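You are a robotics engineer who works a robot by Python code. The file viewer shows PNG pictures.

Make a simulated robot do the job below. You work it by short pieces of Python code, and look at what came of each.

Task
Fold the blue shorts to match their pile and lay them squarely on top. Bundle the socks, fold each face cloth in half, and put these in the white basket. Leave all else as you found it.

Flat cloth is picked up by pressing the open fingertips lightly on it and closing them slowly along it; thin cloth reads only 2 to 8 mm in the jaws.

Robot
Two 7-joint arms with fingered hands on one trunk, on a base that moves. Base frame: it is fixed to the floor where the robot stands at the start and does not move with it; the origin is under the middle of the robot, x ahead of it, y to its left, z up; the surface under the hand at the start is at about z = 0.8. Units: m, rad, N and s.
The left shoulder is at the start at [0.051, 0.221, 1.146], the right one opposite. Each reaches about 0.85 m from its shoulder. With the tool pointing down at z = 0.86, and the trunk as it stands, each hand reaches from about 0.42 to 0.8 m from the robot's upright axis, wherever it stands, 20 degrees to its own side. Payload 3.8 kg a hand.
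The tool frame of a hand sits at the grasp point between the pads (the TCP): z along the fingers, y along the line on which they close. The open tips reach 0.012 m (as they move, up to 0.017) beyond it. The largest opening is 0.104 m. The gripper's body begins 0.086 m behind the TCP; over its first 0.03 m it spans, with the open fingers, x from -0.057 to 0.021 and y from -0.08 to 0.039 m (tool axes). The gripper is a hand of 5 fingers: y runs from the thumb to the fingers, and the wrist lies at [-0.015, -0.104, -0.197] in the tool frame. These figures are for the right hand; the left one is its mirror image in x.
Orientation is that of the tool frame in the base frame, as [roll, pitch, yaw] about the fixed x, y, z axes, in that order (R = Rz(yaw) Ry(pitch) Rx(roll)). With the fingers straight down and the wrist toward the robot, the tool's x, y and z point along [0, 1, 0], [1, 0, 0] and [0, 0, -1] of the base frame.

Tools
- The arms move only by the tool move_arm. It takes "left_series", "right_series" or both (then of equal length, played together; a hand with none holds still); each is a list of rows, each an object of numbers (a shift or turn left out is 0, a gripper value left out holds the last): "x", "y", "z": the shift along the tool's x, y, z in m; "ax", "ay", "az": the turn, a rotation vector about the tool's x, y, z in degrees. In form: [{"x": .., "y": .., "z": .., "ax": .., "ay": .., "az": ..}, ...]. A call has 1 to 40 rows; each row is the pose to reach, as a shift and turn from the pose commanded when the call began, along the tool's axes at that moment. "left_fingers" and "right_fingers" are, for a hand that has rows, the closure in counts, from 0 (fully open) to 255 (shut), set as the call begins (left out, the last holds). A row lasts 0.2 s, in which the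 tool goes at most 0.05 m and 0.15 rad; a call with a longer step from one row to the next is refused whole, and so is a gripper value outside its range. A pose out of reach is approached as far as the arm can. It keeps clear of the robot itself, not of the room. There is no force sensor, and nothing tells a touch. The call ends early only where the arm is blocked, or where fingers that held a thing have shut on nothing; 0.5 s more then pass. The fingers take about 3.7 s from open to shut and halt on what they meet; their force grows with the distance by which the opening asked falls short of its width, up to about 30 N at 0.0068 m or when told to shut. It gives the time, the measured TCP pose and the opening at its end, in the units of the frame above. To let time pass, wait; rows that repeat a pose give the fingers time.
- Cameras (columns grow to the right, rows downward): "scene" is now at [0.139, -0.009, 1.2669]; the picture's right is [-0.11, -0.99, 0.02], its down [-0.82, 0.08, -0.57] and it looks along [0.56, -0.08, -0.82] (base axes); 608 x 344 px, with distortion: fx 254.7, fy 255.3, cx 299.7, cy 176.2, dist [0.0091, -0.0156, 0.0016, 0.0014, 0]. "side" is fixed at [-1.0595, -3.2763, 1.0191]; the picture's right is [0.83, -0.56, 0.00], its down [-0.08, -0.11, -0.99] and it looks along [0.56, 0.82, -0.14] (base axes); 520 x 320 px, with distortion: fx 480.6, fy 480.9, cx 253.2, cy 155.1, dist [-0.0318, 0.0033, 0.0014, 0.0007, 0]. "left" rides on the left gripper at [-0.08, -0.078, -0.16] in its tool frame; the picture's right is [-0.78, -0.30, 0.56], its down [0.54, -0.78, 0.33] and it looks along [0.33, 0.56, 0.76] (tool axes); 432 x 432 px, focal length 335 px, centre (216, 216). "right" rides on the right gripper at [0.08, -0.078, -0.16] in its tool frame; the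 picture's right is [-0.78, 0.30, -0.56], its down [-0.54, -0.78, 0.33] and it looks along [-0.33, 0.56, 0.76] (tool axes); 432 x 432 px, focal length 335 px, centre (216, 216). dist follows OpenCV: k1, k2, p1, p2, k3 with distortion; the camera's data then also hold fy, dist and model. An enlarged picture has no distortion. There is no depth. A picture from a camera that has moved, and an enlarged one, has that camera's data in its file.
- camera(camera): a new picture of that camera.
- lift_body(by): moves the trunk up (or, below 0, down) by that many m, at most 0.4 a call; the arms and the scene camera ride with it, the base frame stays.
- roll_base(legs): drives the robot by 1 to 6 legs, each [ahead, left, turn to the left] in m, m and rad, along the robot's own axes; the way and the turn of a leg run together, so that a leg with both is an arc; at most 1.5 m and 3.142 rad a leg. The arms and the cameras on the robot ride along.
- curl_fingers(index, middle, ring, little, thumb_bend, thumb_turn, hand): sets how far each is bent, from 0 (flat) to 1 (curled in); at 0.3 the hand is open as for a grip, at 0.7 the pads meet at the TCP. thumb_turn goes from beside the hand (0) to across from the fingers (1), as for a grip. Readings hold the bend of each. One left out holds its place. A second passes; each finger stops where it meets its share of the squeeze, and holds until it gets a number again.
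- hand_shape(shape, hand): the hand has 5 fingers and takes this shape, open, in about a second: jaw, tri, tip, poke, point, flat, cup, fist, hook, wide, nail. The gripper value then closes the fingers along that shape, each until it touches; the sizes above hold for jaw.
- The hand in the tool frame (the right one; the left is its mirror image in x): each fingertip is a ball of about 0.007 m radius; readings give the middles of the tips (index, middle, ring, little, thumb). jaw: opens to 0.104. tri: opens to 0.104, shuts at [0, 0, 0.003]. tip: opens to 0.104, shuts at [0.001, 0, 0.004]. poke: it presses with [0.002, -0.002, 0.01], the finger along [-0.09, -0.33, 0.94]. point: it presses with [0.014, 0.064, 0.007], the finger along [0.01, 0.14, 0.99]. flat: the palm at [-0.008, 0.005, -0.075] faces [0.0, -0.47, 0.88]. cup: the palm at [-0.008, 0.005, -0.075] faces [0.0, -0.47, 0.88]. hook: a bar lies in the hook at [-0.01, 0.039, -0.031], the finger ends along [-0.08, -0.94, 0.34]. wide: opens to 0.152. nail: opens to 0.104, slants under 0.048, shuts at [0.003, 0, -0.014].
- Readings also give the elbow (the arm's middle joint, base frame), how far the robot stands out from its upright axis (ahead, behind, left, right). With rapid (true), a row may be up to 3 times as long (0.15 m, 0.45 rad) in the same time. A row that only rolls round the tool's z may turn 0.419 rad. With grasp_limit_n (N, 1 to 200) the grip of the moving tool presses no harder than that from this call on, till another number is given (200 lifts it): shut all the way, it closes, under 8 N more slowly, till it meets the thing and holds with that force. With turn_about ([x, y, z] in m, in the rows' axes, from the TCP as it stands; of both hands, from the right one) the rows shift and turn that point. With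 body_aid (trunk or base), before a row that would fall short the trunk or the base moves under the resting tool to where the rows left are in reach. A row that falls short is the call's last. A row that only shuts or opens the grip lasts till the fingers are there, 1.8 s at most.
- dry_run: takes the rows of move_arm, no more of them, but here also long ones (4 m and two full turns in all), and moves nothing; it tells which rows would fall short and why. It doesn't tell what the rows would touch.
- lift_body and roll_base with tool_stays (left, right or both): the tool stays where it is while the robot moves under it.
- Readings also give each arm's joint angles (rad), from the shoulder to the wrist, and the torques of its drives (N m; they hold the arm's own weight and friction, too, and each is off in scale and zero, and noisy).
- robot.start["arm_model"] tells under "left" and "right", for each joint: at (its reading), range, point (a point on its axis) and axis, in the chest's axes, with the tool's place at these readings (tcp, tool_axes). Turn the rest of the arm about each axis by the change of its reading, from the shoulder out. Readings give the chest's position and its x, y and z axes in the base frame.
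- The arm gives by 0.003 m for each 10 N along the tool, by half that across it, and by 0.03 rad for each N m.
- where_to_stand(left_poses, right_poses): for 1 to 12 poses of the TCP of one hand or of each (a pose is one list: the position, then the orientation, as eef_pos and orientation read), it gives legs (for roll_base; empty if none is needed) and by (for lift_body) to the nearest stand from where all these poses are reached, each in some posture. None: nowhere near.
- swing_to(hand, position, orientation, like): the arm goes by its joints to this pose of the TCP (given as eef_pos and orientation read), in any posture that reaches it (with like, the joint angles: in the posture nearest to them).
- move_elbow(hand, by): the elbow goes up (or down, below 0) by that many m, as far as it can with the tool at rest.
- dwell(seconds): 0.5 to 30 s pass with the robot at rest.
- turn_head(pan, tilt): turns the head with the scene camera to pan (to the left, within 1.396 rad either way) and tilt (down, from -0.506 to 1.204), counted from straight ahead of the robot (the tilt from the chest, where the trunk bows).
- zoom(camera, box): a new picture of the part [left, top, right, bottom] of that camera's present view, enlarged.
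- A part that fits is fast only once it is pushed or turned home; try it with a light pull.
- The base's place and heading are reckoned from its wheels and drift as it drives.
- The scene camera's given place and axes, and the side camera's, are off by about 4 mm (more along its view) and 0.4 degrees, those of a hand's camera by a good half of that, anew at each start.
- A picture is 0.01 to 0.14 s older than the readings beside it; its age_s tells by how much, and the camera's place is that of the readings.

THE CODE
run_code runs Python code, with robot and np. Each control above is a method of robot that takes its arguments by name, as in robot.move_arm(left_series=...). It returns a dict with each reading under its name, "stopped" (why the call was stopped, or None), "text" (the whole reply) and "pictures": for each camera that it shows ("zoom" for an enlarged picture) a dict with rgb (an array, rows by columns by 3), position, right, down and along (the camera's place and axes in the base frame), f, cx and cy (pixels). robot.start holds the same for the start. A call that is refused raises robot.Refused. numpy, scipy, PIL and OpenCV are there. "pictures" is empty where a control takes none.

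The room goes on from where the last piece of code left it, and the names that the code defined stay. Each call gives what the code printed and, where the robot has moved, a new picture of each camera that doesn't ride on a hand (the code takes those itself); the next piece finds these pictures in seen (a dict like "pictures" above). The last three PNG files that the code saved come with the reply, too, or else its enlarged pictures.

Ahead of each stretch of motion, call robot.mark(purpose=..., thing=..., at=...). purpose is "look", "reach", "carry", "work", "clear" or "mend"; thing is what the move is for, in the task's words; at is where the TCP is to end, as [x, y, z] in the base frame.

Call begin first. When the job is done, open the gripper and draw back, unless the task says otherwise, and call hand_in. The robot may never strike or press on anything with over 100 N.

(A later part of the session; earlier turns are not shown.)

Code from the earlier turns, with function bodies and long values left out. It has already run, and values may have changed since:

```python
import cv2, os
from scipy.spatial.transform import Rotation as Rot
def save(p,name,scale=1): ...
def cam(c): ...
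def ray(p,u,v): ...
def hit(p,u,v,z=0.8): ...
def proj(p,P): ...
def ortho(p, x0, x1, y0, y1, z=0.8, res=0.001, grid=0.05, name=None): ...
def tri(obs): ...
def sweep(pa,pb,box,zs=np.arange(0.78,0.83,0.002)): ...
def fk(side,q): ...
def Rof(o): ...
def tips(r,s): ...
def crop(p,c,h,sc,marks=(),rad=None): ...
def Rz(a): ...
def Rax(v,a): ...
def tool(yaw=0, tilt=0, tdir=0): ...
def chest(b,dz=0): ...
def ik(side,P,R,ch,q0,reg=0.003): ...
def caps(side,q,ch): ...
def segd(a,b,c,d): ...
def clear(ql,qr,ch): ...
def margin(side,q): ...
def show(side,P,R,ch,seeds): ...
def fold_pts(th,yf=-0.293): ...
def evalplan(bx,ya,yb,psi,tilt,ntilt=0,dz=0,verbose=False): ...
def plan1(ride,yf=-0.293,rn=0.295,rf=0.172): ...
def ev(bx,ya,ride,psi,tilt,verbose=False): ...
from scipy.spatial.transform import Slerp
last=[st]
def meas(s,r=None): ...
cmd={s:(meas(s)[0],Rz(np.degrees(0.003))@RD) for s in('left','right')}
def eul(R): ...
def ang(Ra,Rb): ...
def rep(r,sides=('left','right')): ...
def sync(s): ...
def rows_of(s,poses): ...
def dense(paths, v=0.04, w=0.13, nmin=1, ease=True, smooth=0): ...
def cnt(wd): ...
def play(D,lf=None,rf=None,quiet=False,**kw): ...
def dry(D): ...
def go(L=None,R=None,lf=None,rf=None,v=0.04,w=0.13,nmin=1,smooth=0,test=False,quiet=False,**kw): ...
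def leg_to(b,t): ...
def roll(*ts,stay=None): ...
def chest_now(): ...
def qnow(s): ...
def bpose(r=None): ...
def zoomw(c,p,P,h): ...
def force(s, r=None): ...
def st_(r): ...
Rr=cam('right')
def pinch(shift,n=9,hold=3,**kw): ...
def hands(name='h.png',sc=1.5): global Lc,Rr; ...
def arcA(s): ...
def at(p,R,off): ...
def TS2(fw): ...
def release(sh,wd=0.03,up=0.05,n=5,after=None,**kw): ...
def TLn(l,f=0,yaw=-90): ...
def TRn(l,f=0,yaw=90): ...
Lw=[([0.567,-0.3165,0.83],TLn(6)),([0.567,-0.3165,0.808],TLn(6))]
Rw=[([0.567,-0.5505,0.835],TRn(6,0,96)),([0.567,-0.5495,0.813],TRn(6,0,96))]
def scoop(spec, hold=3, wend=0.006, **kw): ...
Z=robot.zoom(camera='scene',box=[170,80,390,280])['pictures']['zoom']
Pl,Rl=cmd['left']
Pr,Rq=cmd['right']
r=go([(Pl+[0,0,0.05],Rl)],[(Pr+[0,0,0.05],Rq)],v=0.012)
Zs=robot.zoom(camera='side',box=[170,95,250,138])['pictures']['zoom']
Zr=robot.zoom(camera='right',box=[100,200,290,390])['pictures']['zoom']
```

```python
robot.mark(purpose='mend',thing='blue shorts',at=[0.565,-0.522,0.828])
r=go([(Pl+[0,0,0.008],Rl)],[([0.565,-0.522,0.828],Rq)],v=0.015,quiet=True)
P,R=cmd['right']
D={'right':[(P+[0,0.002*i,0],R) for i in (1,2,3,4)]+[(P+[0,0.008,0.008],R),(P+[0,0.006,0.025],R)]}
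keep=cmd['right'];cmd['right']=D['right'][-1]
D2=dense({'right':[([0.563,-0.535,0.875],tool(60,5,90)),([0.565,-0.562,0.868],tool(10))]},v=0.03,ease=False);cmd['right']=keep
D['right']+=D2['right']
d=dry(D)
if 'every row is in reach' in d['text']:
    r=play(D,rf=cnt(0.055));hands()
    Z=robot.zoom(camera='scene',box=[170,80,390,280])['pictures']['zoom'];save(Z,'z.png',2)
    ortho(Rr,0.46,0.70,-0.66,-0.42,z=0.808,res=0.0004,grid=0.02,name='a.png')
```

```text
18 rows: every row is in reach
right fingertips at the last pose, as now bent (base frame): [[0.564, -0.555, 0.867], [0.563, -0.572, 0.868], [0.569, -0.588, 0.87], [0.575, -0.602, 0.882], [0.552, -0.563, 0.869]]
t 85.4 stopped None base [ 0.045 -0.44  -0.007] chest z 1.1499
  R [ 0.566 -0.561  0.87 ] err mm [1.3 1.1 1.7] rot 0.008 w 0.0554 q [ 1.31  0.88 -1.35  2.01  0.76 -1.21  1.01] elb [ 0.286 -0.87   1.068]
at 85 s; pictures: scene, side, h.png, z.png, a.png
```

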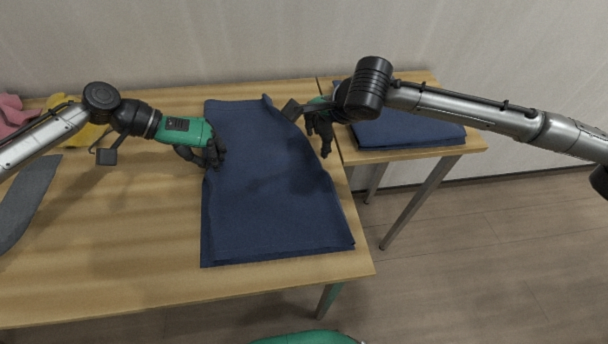

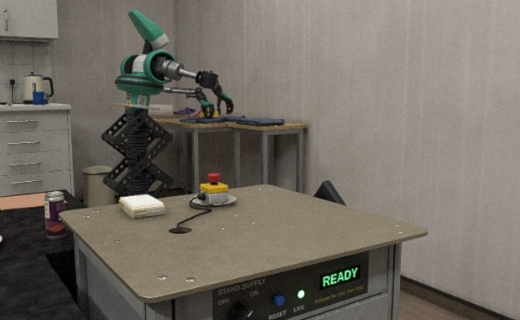

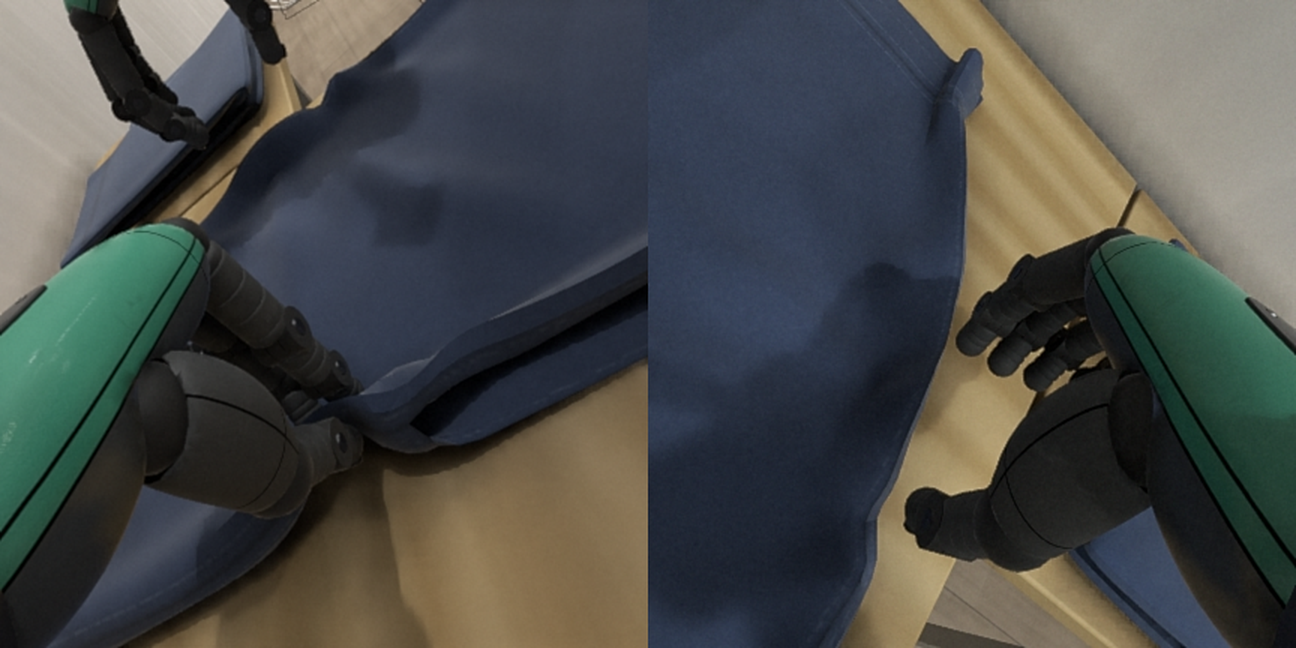

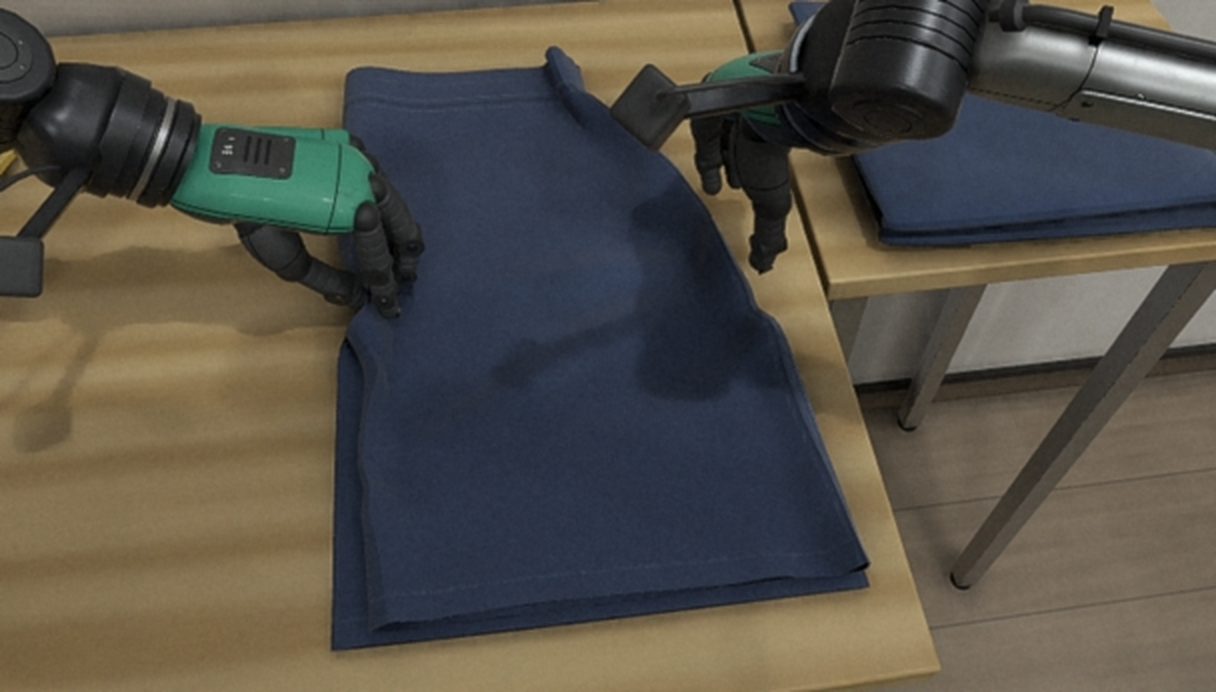

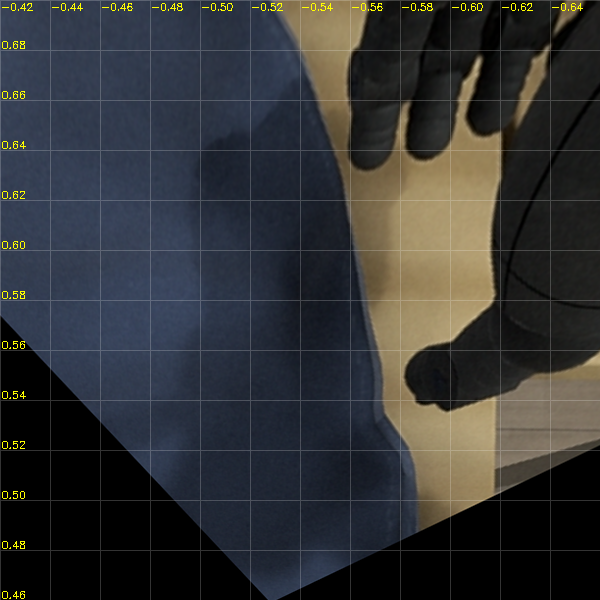

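```python
ortho(Zr,0.46,0.70,-0.66,-0.42,z=0.808,res=0.0004,grid=0.02,name='a.png')
Zs=robot.zoom(camera='side',box=[175,100,245,136])['pictures']['zoom'];save(Zs,'s.png',2)
ortho(Z,0.28,0.88,-0.66,-0.22,z=0.808,res=0.0008,name='b.png');
```

```text
at 85 s; pictures: a.png, s.png, b.png
```

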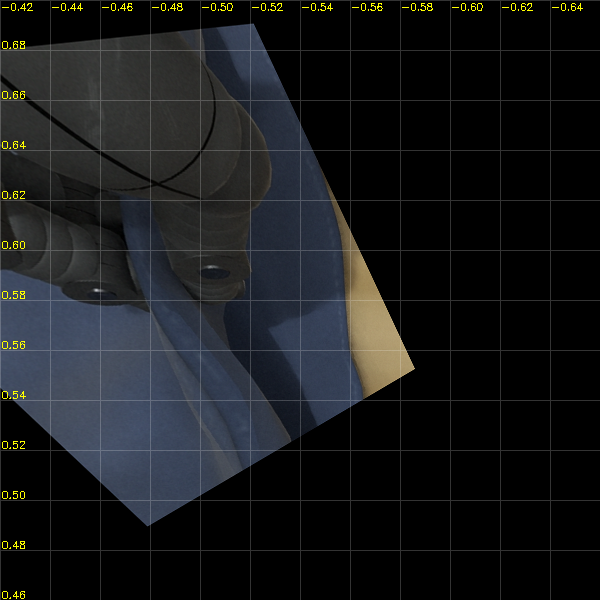

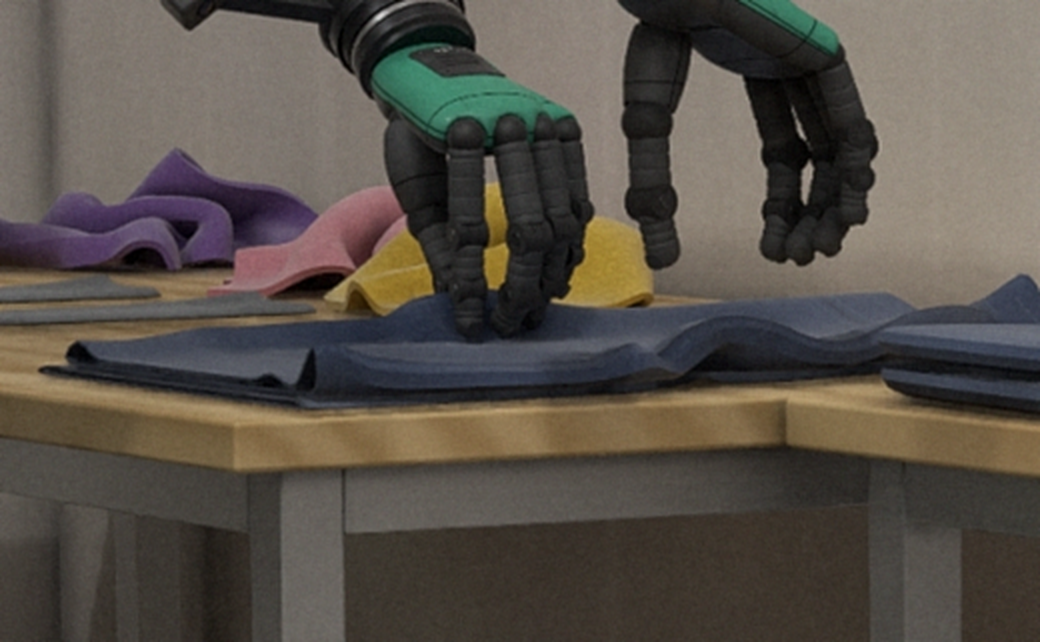

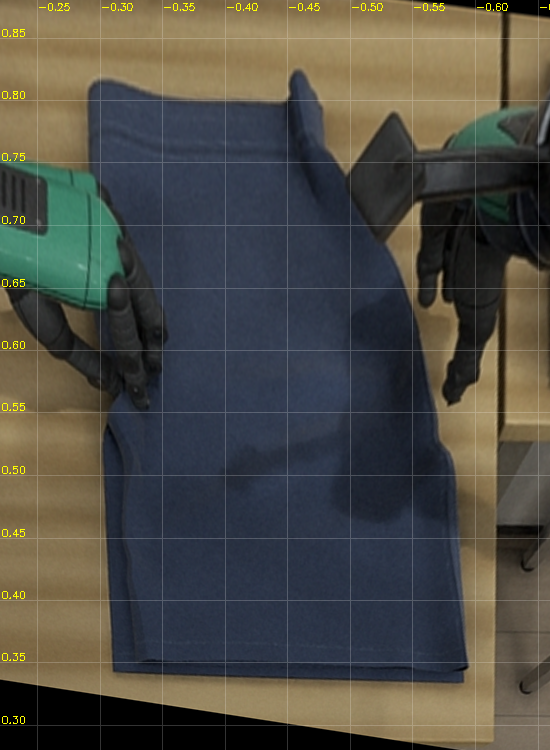

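```python
TR=tool(10,1.0,10)
W=[([0.562,-0.584,0.845],TR),([0.562,-0.580,0.8245],TR),([0.565,-0.541,0.8235],TR),([0.565,-0.542,0.816],TR)]
robot.mark(purpose='mend',thing='blue shorts',at=W[-1][0])
st_(last[0])
r=go(None,W,v=0.011,quiet=True);st_(r);hands()
Zs=robot.zoom(camera='side',box=[175,100,245,136])['pictures']['zoom'];save(Zs,'s.png',2)
Z=robot.zoom(camera='scene',box=[260,100,380,200])['pictures']['zoom'];save(Z,'z.png',1.6)
```

```text
left z 0.8177 dz 1.2 Fz -24.6 w 0.0 tq [15.14, 2.0, 7.37, 2.66, 0.73, 0.3, -0.02] tipz [0.815 0.815 0.812]
    right z 0.8697 dz 1.7 Fz -19.9 w 0.0554 tq [12.91, 1.85, 5.09, 2.33, -0.47, 0.21, 0.05] tipz [0.866 0.866 0.866]
    left z 0.8178 dz 1.3 Fz -24.3 w 0.0 tq [14.66, 1.6, 7.33, 3.22, 0.73, 0.29, -0.03] tipz [0.815 0.815 0.812]
    right z 0.8194 dz 3.4 Fz -16.6 w 0.0551 tq [10.76, 1.34, 4.21, 2.6, -0.15, 0.2, -0.04] tipz [0.816 0.816 0.816]
at 88 s; pictures: scene, side, h.png, s.png, z.png
```

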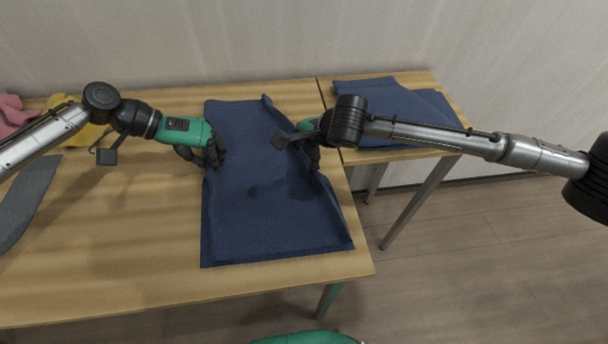

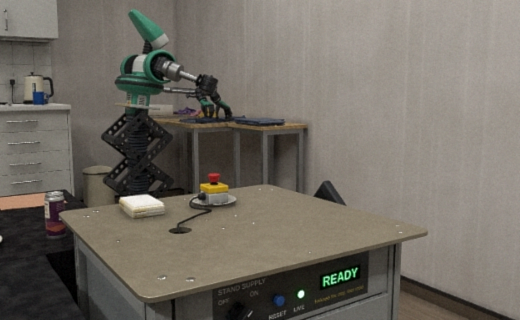

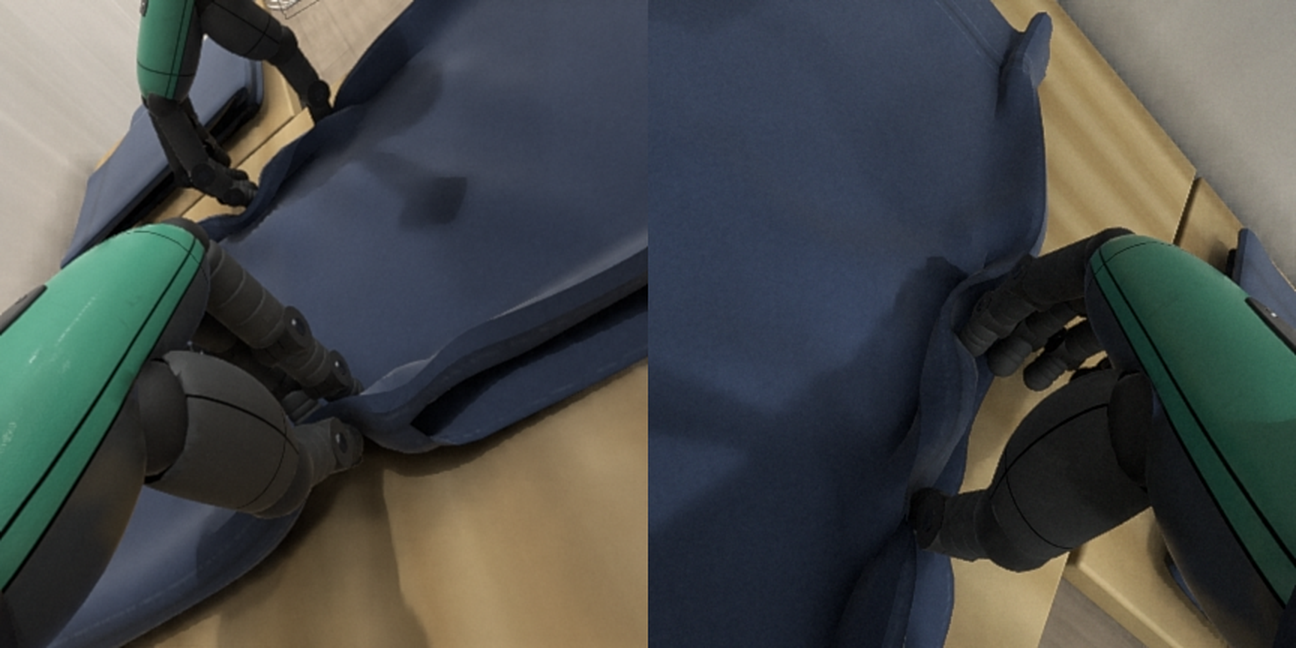

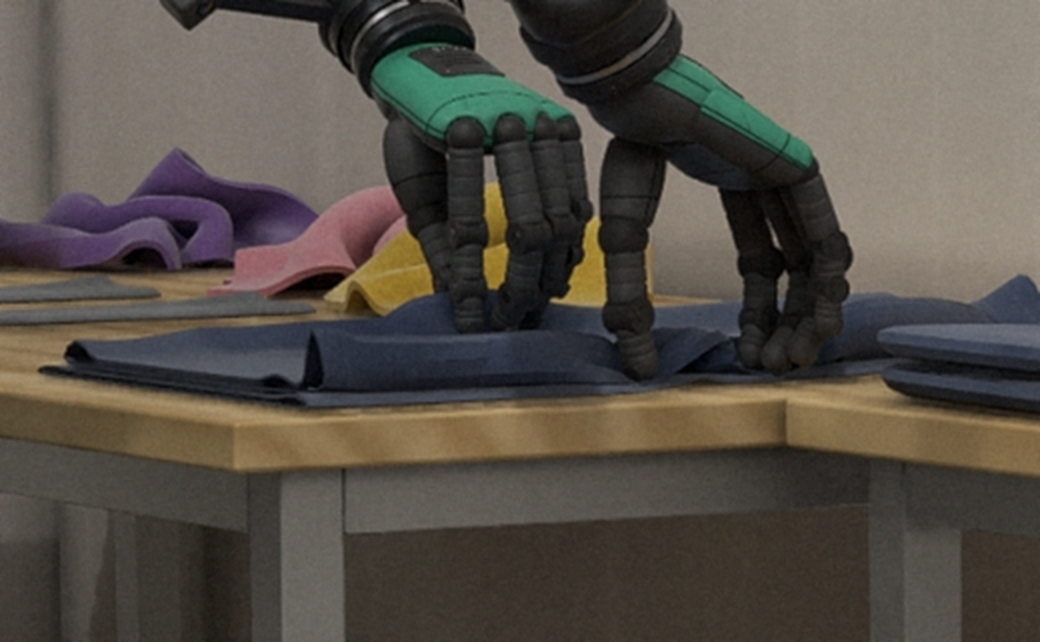

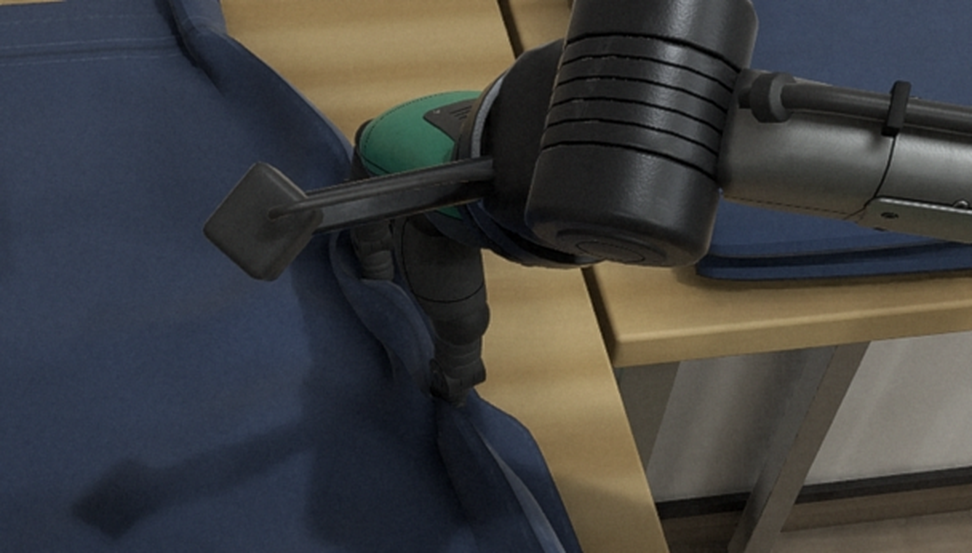

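```python
Zr=robot.zoom(camera='right',box=[130,190,330,390])['pictures']['zoom'];save(np.clip(Zr['rgb']*1.6,0,255),'r.png',2)
a=ortho(Zr,0.48,0.66,-0.62,-0.46,z=0.809,res=0.0003,grid=0.02)
for t in tips(last[0],'right'):
    cv2.circle(a,(int((-0.46-t[1])/0.0003),int((0.66-t[0])/0.0003)),23,(255,0,0),1)
save(np.clip(a*1.5,0,255),'a.png')
```

```text
at 88 s; pictures: r.png, a.png
```

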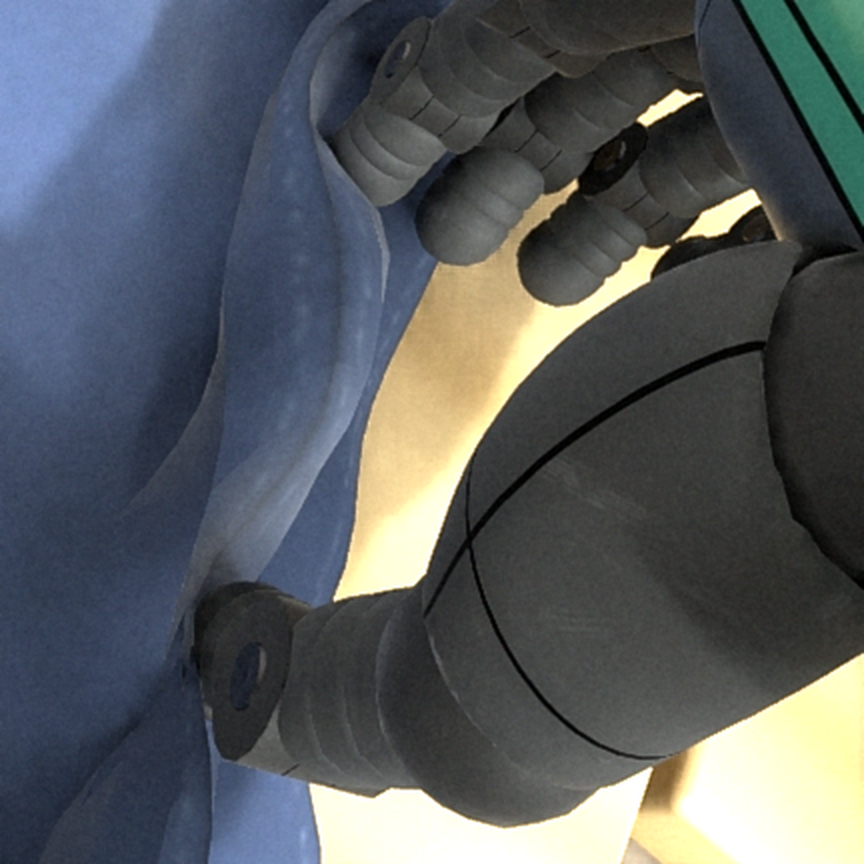

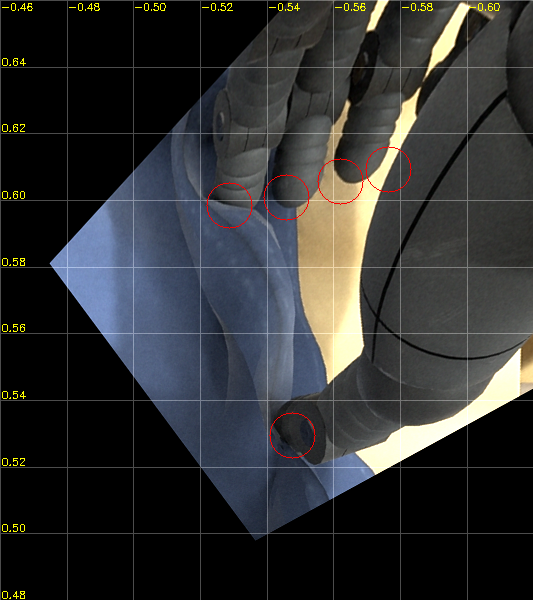

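```python
P,R=cmd['right']
robot.mark(purpose='mend',thing='blue shorts',at=[0.565,-0.542,0.8145])
D={'right':[(P+[0,0,-0.0015],R)]*13}
r=play(D,rf=255,quiet=True);st_(r);print(r['right_fingertips'])
A_=cam('right')
robot.mark(purpose='carry',thing='blue shorts',at=[0.565,-0.542,0.866])
r=go([(Pl+[0,0,0.05],Rl)],[([0.565,-0.542,0.866],TR)],v=0.012);hands()
Zs=robot.zoom(camera='side',box=[170,95,250,138])['pictures']['zoom'];save(Zs,'s.png',2)
save(np.clip(A_['rgb']*1.4,0,255),'a.png',1.5)
```

```text
left z 0.8179 dz 1.4 Fz -24.7 w 0.0 tq [15.12, 2.22, 7.52, 2.57, 0.76, 0.4, -0.03] tipz [0.816 0.815 0.812]
    right z 0.8201 dz 5.6 Fz -13.7 w 0.0 tq [9.32, 2.71, 3.37, 2.1, 0.03, -0.22, -0.09] tipz [0.816 0.816 0.816]
[[0.0063, 0.0032, 0.004], [-0.0119, 0.001, 0.0043], [-0.0284, -0.0004, 0.0], [-0.0427, 0.0008, -0.0121], [0.0, -0.0154, 0.0035]]
t 92.8 stopped None base [ 0.045 -0.44  -0.007] chest z 1.1499
  L [ 0.566 -0.33   0.86 ] err mm [-1.   2.3  1.4] rot 0.009 w 0.0 q [ 1.18  0.82 -1.14  1.49  1.97 -1.13 -1.14] elb [ 0.293 -0.025  1.044]
  R [ 0.566 -0.54   0.867] err mm [0.8 1.7 1.1] rot 0.002 w 0.0 q [ 1.29  0.83 -1.34  2.    0.72 -1.23  1.04] elb [ 0.295 -0.858  1.06 ]
at 93 s; pictures: scene, side, h.png, s.png, a.png
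```

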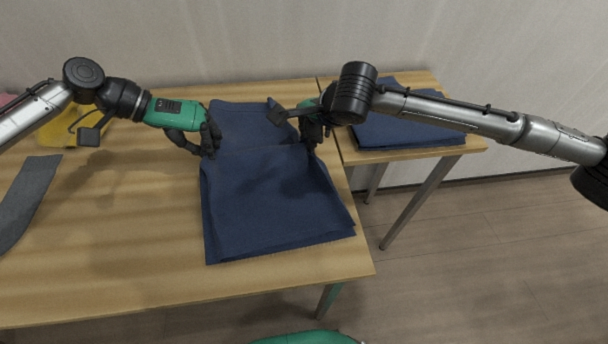

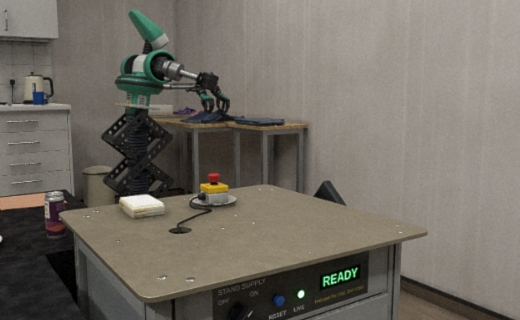

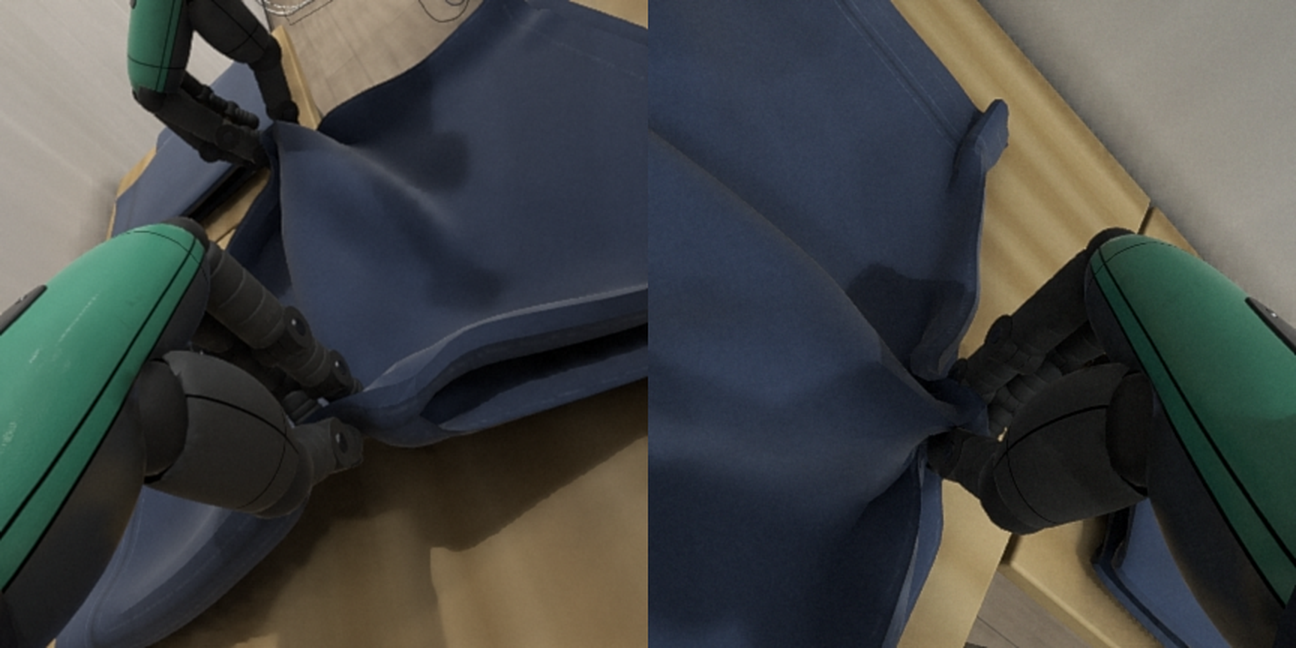

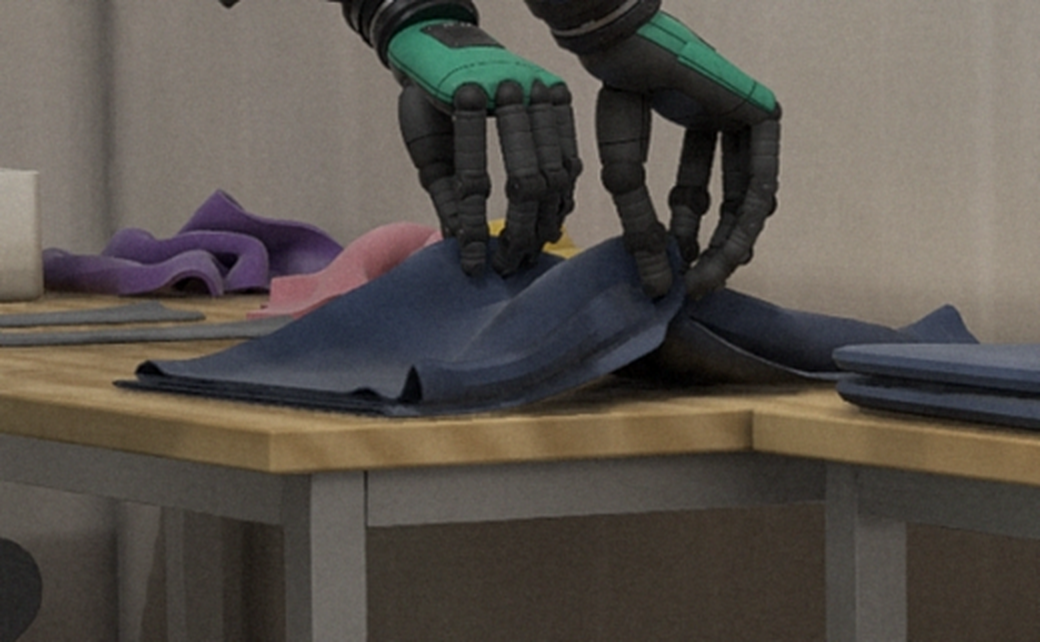

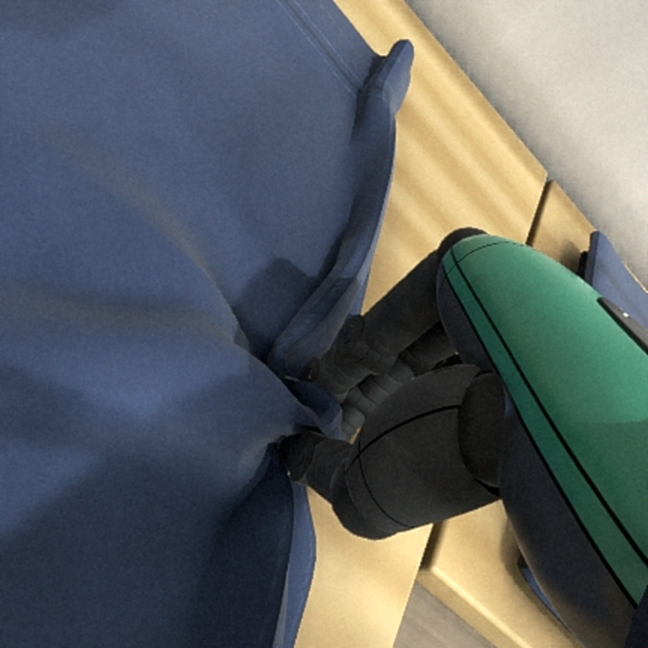

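```python
Lw=[([0.567,-0.331,0.95],Rl),([0.567,-0.329,1.125],Rl)];Rw=[([0.565,-0.543,0.935],TR),([0.567,-0.545,1.10],tool(3))]
d=go(Lw,Rw,v=0.025,test=True)
if 'every row is in reach' in d['text']:
    robot.mark(purpose='carry',thing='blue shorts',at=Lw[-1][0])
    go(Lw,Rw,v=0.025);hands()
    Zs=robot.zoom(camera='side',box=[150,55,280,140])['pictures']['zoom'];save(Zs,'s.png',2)
```

```text
12 rows: every row is in reach
left fingertips at the last pose, as now bent (base frame): [[0.562, -0.333, 1.123], [0.58, -0.333, 1.123], [0.596, -0.328, 1.126], [0.611, -0.327, 1.138], [0.571, -0.317, 1.121]]
right fingertips at the last pose, as now bent (base frame): [[0.571, -0.538, 1.098], [0.569, -0.556, 1.097], [0.569, -0.572, 1.102], [0.57, -0.587, 1.114], [0.553, -0.545, 1.099]]
t 96.4 stopped None base [ 0.045 -0.44  -0.007] chest z 1.1504
  L [ 0.568 -0.328  1.125] err mm [1.4 1.  0.3] rot 0.010 w 0.0 q [ 1.66  0.76 -1.03  1.42  2.1  -1.49 -0.8 ] elb [ 0.328 -0.038  1.147]
  R [ 0.567 -0.544  1.101] err mm [-0.1  1.   1.1] rot 0.008 w 0.0 q [ 1.71  0.71 -1.11  1.9   1.13 -1.68  1.  ] elb [ 0.332 -0.833  1.158]
at 97 s; pictures: scene, side, h.png, s.png
```

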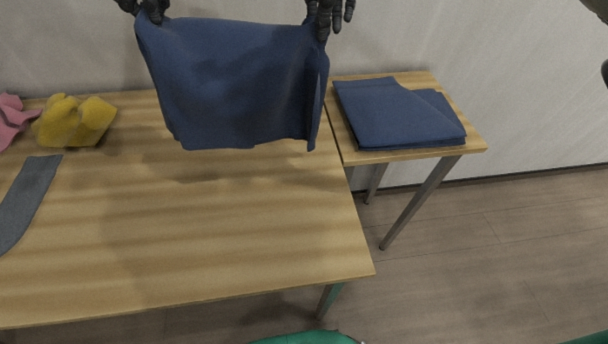

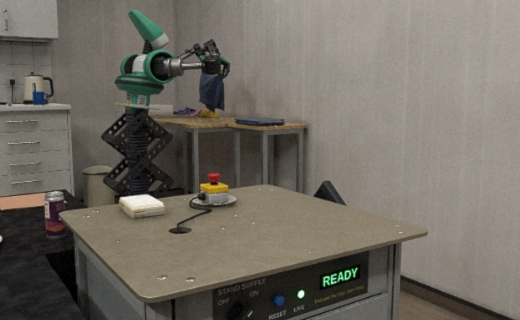

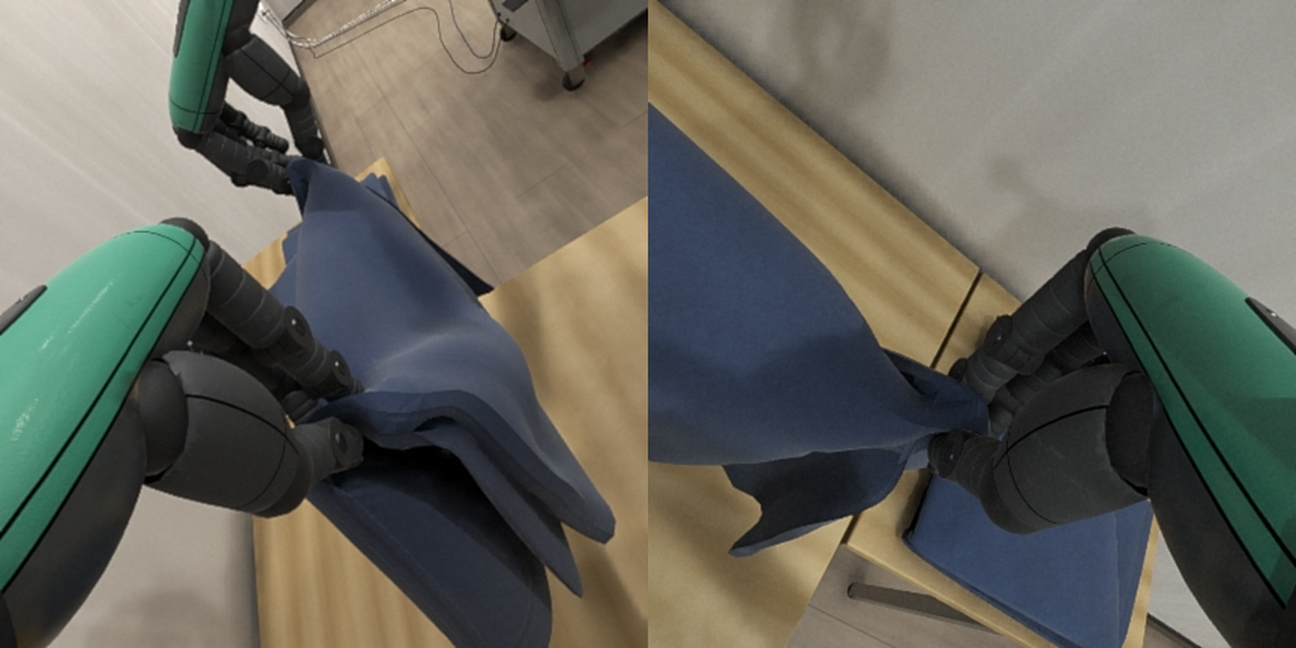

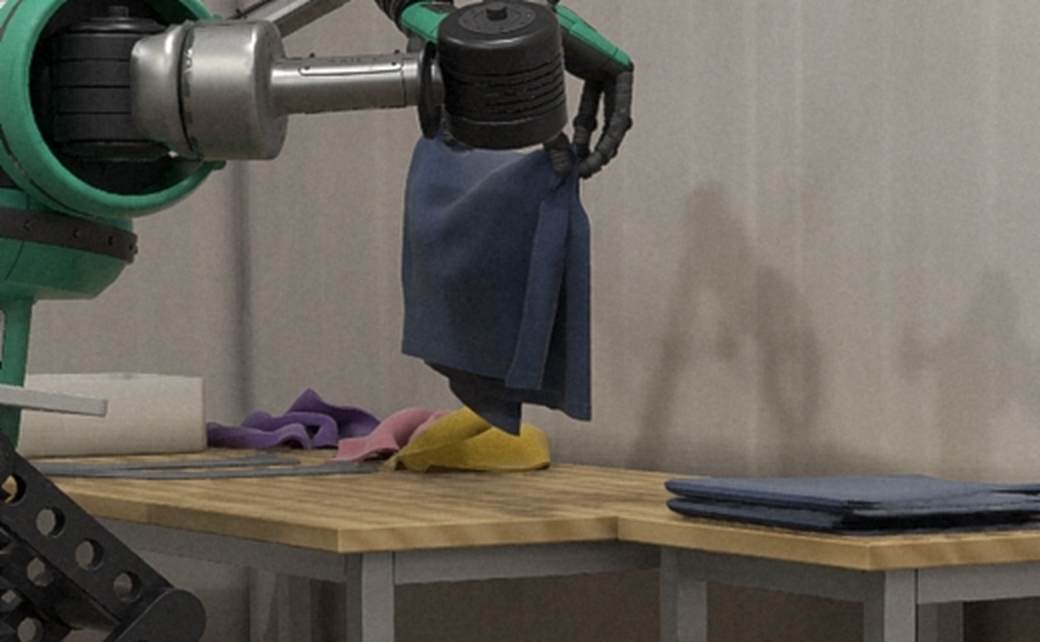

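```python
robot.mark(purpose='carry',thing='blue shorts',at=[0.6,-0.69,1.125])
roll((0.07,-0.80,0))
r=robot.turn_head(pan=0.0,tilt=0.55);last[0]=r
S=cam('scene');hands()
Z=robot.zoom(camera='scene',box=[170,40,440,260])['pictures']['zoom'];save(np.clip(Z['rgb']*1.3,0,255),'z.png',2)
Zs=robot.zoom(camera='side',box=[180,55,310,140])['pictures']['zoom'];save(Zs,'s.png',2)
```

```text
t 100.3 stopped stopped in leg 1: the robot was blocked (the scanner: something stands in the base's way); the commanded pose is now the measured one base [ 0.047 -0.478 -0.007] chest z 1.1506
  L [ 0.57  -0.366  1.125] err mm [1.2 0.8 0.4] rot 0.010 w 0.0 q [ 1.66  0.76 -1.03  1.42  2.1  -1.49 -0.8 ] elb [ 0.331 -0.076  1.147]
  R [ 0.569 -0.582  1.101] err mm [0.1 0.6 1.1] rot 0.008 w 0.0 q [ 1.71  0.71 -1.11  1.9   1.13 -1.68  0.99] elb [ 0.334 -0.871  1.158]
at 102 s; pictures: scene, side, h.png, z.png, s.png
```

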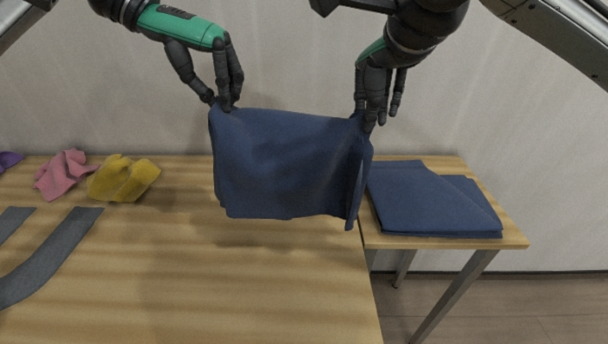

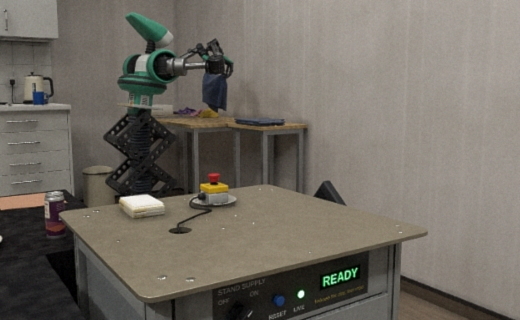

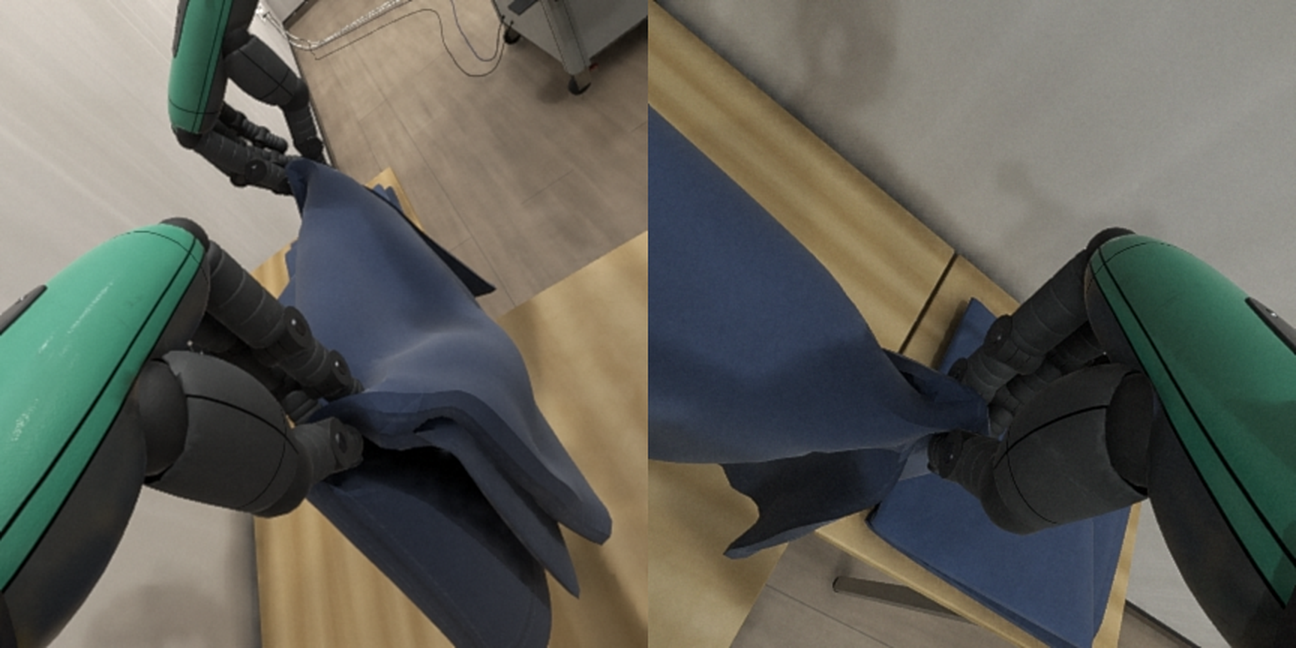

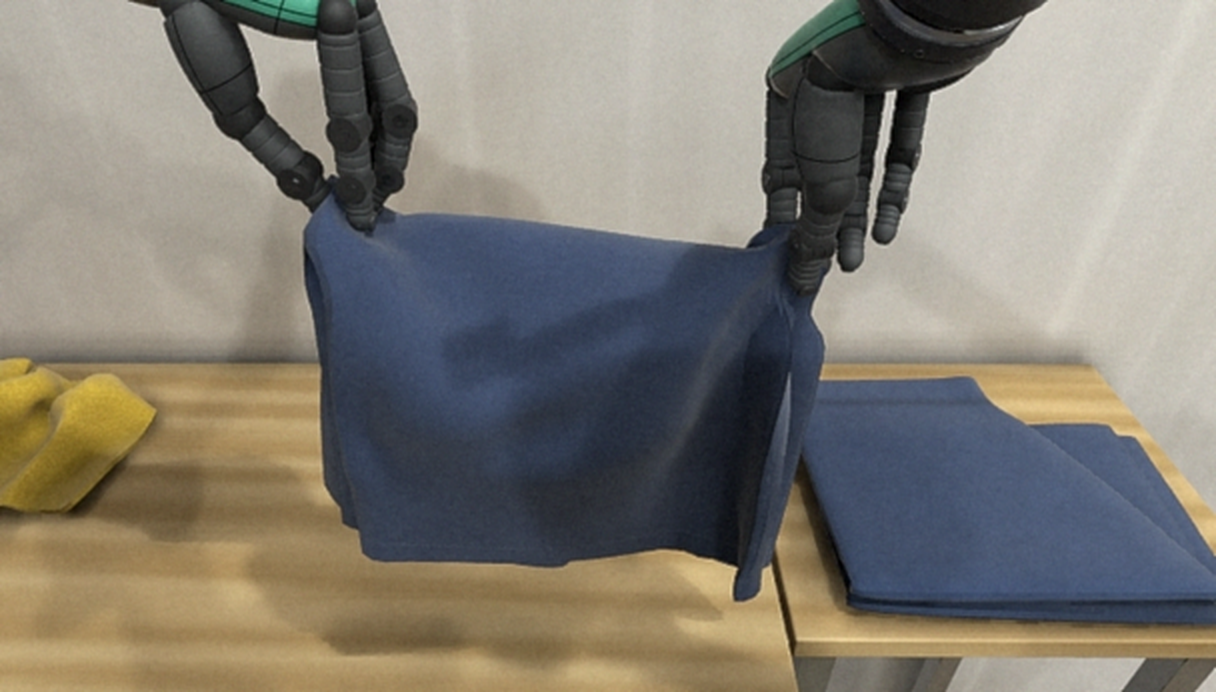

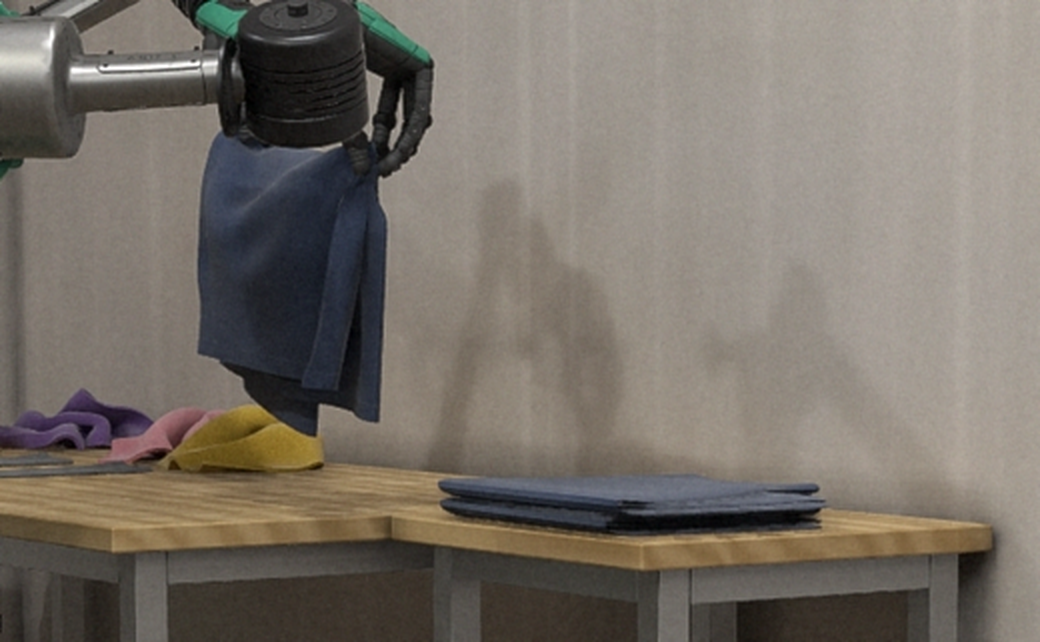

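```python
print(tri([(Z,745/2,600/2),(Zs,320/2,388/2)]),tri([(Z,365/2,558/2),(Zs,199/2,353/2)]))
robot.mark(purpose='carry',thing='blue shorts',at=[0.57,-0.71,1.125])
roll((-0.015,-0.55,0),(-0.015,-0.72,0),(0.045,-0.82,0))
S=cam('scene');hands()
Z=robot.zoom(camera='scene',box=[170,40,440,260])['pictures']['zoom'];save(np.clip(Z['rgb']*1.3,0,255),'z.png',2)
Zs=robot.zoom(camera='side',box=[190,55,320,140])['pictures']['zoom'];save(Zs,'s.png',2)
```

```text
(array([ 0.507, -0.575,  0.905]), [np.float64(0.0058869650535299505), np.float64(0.005886965053529842)]) (array([ 0.515, -0.349,  0.932]), [np.float64(0.0028734037575265698), np.float64(0.002873403757526583)])
t 105.1 stopped None base [ 0.049 -0.815 -0.003] chest z 1.1503
  L [ 0.571 -0.701  1.125] err mm [ 0.6  0.8 -0.2] rot 0.010 w 0.0 q [ 1.66  0.76 -1.03  1.42  2.1  -1.49 -0.8 ] elb [ 0.329 -0.41   1.147]
  R [ 0.571 -0.917  1.101] err mm [0.1 0.7 0.5] rot 0.006 w 0.0 q [ 1.71  0.71 -1.11  1.9   1.13 -1.68  0.99] elb [ 0.336 -1.205  1.158]
at 106 s; pictures: scene, side, h.png, z.png, s.png
```

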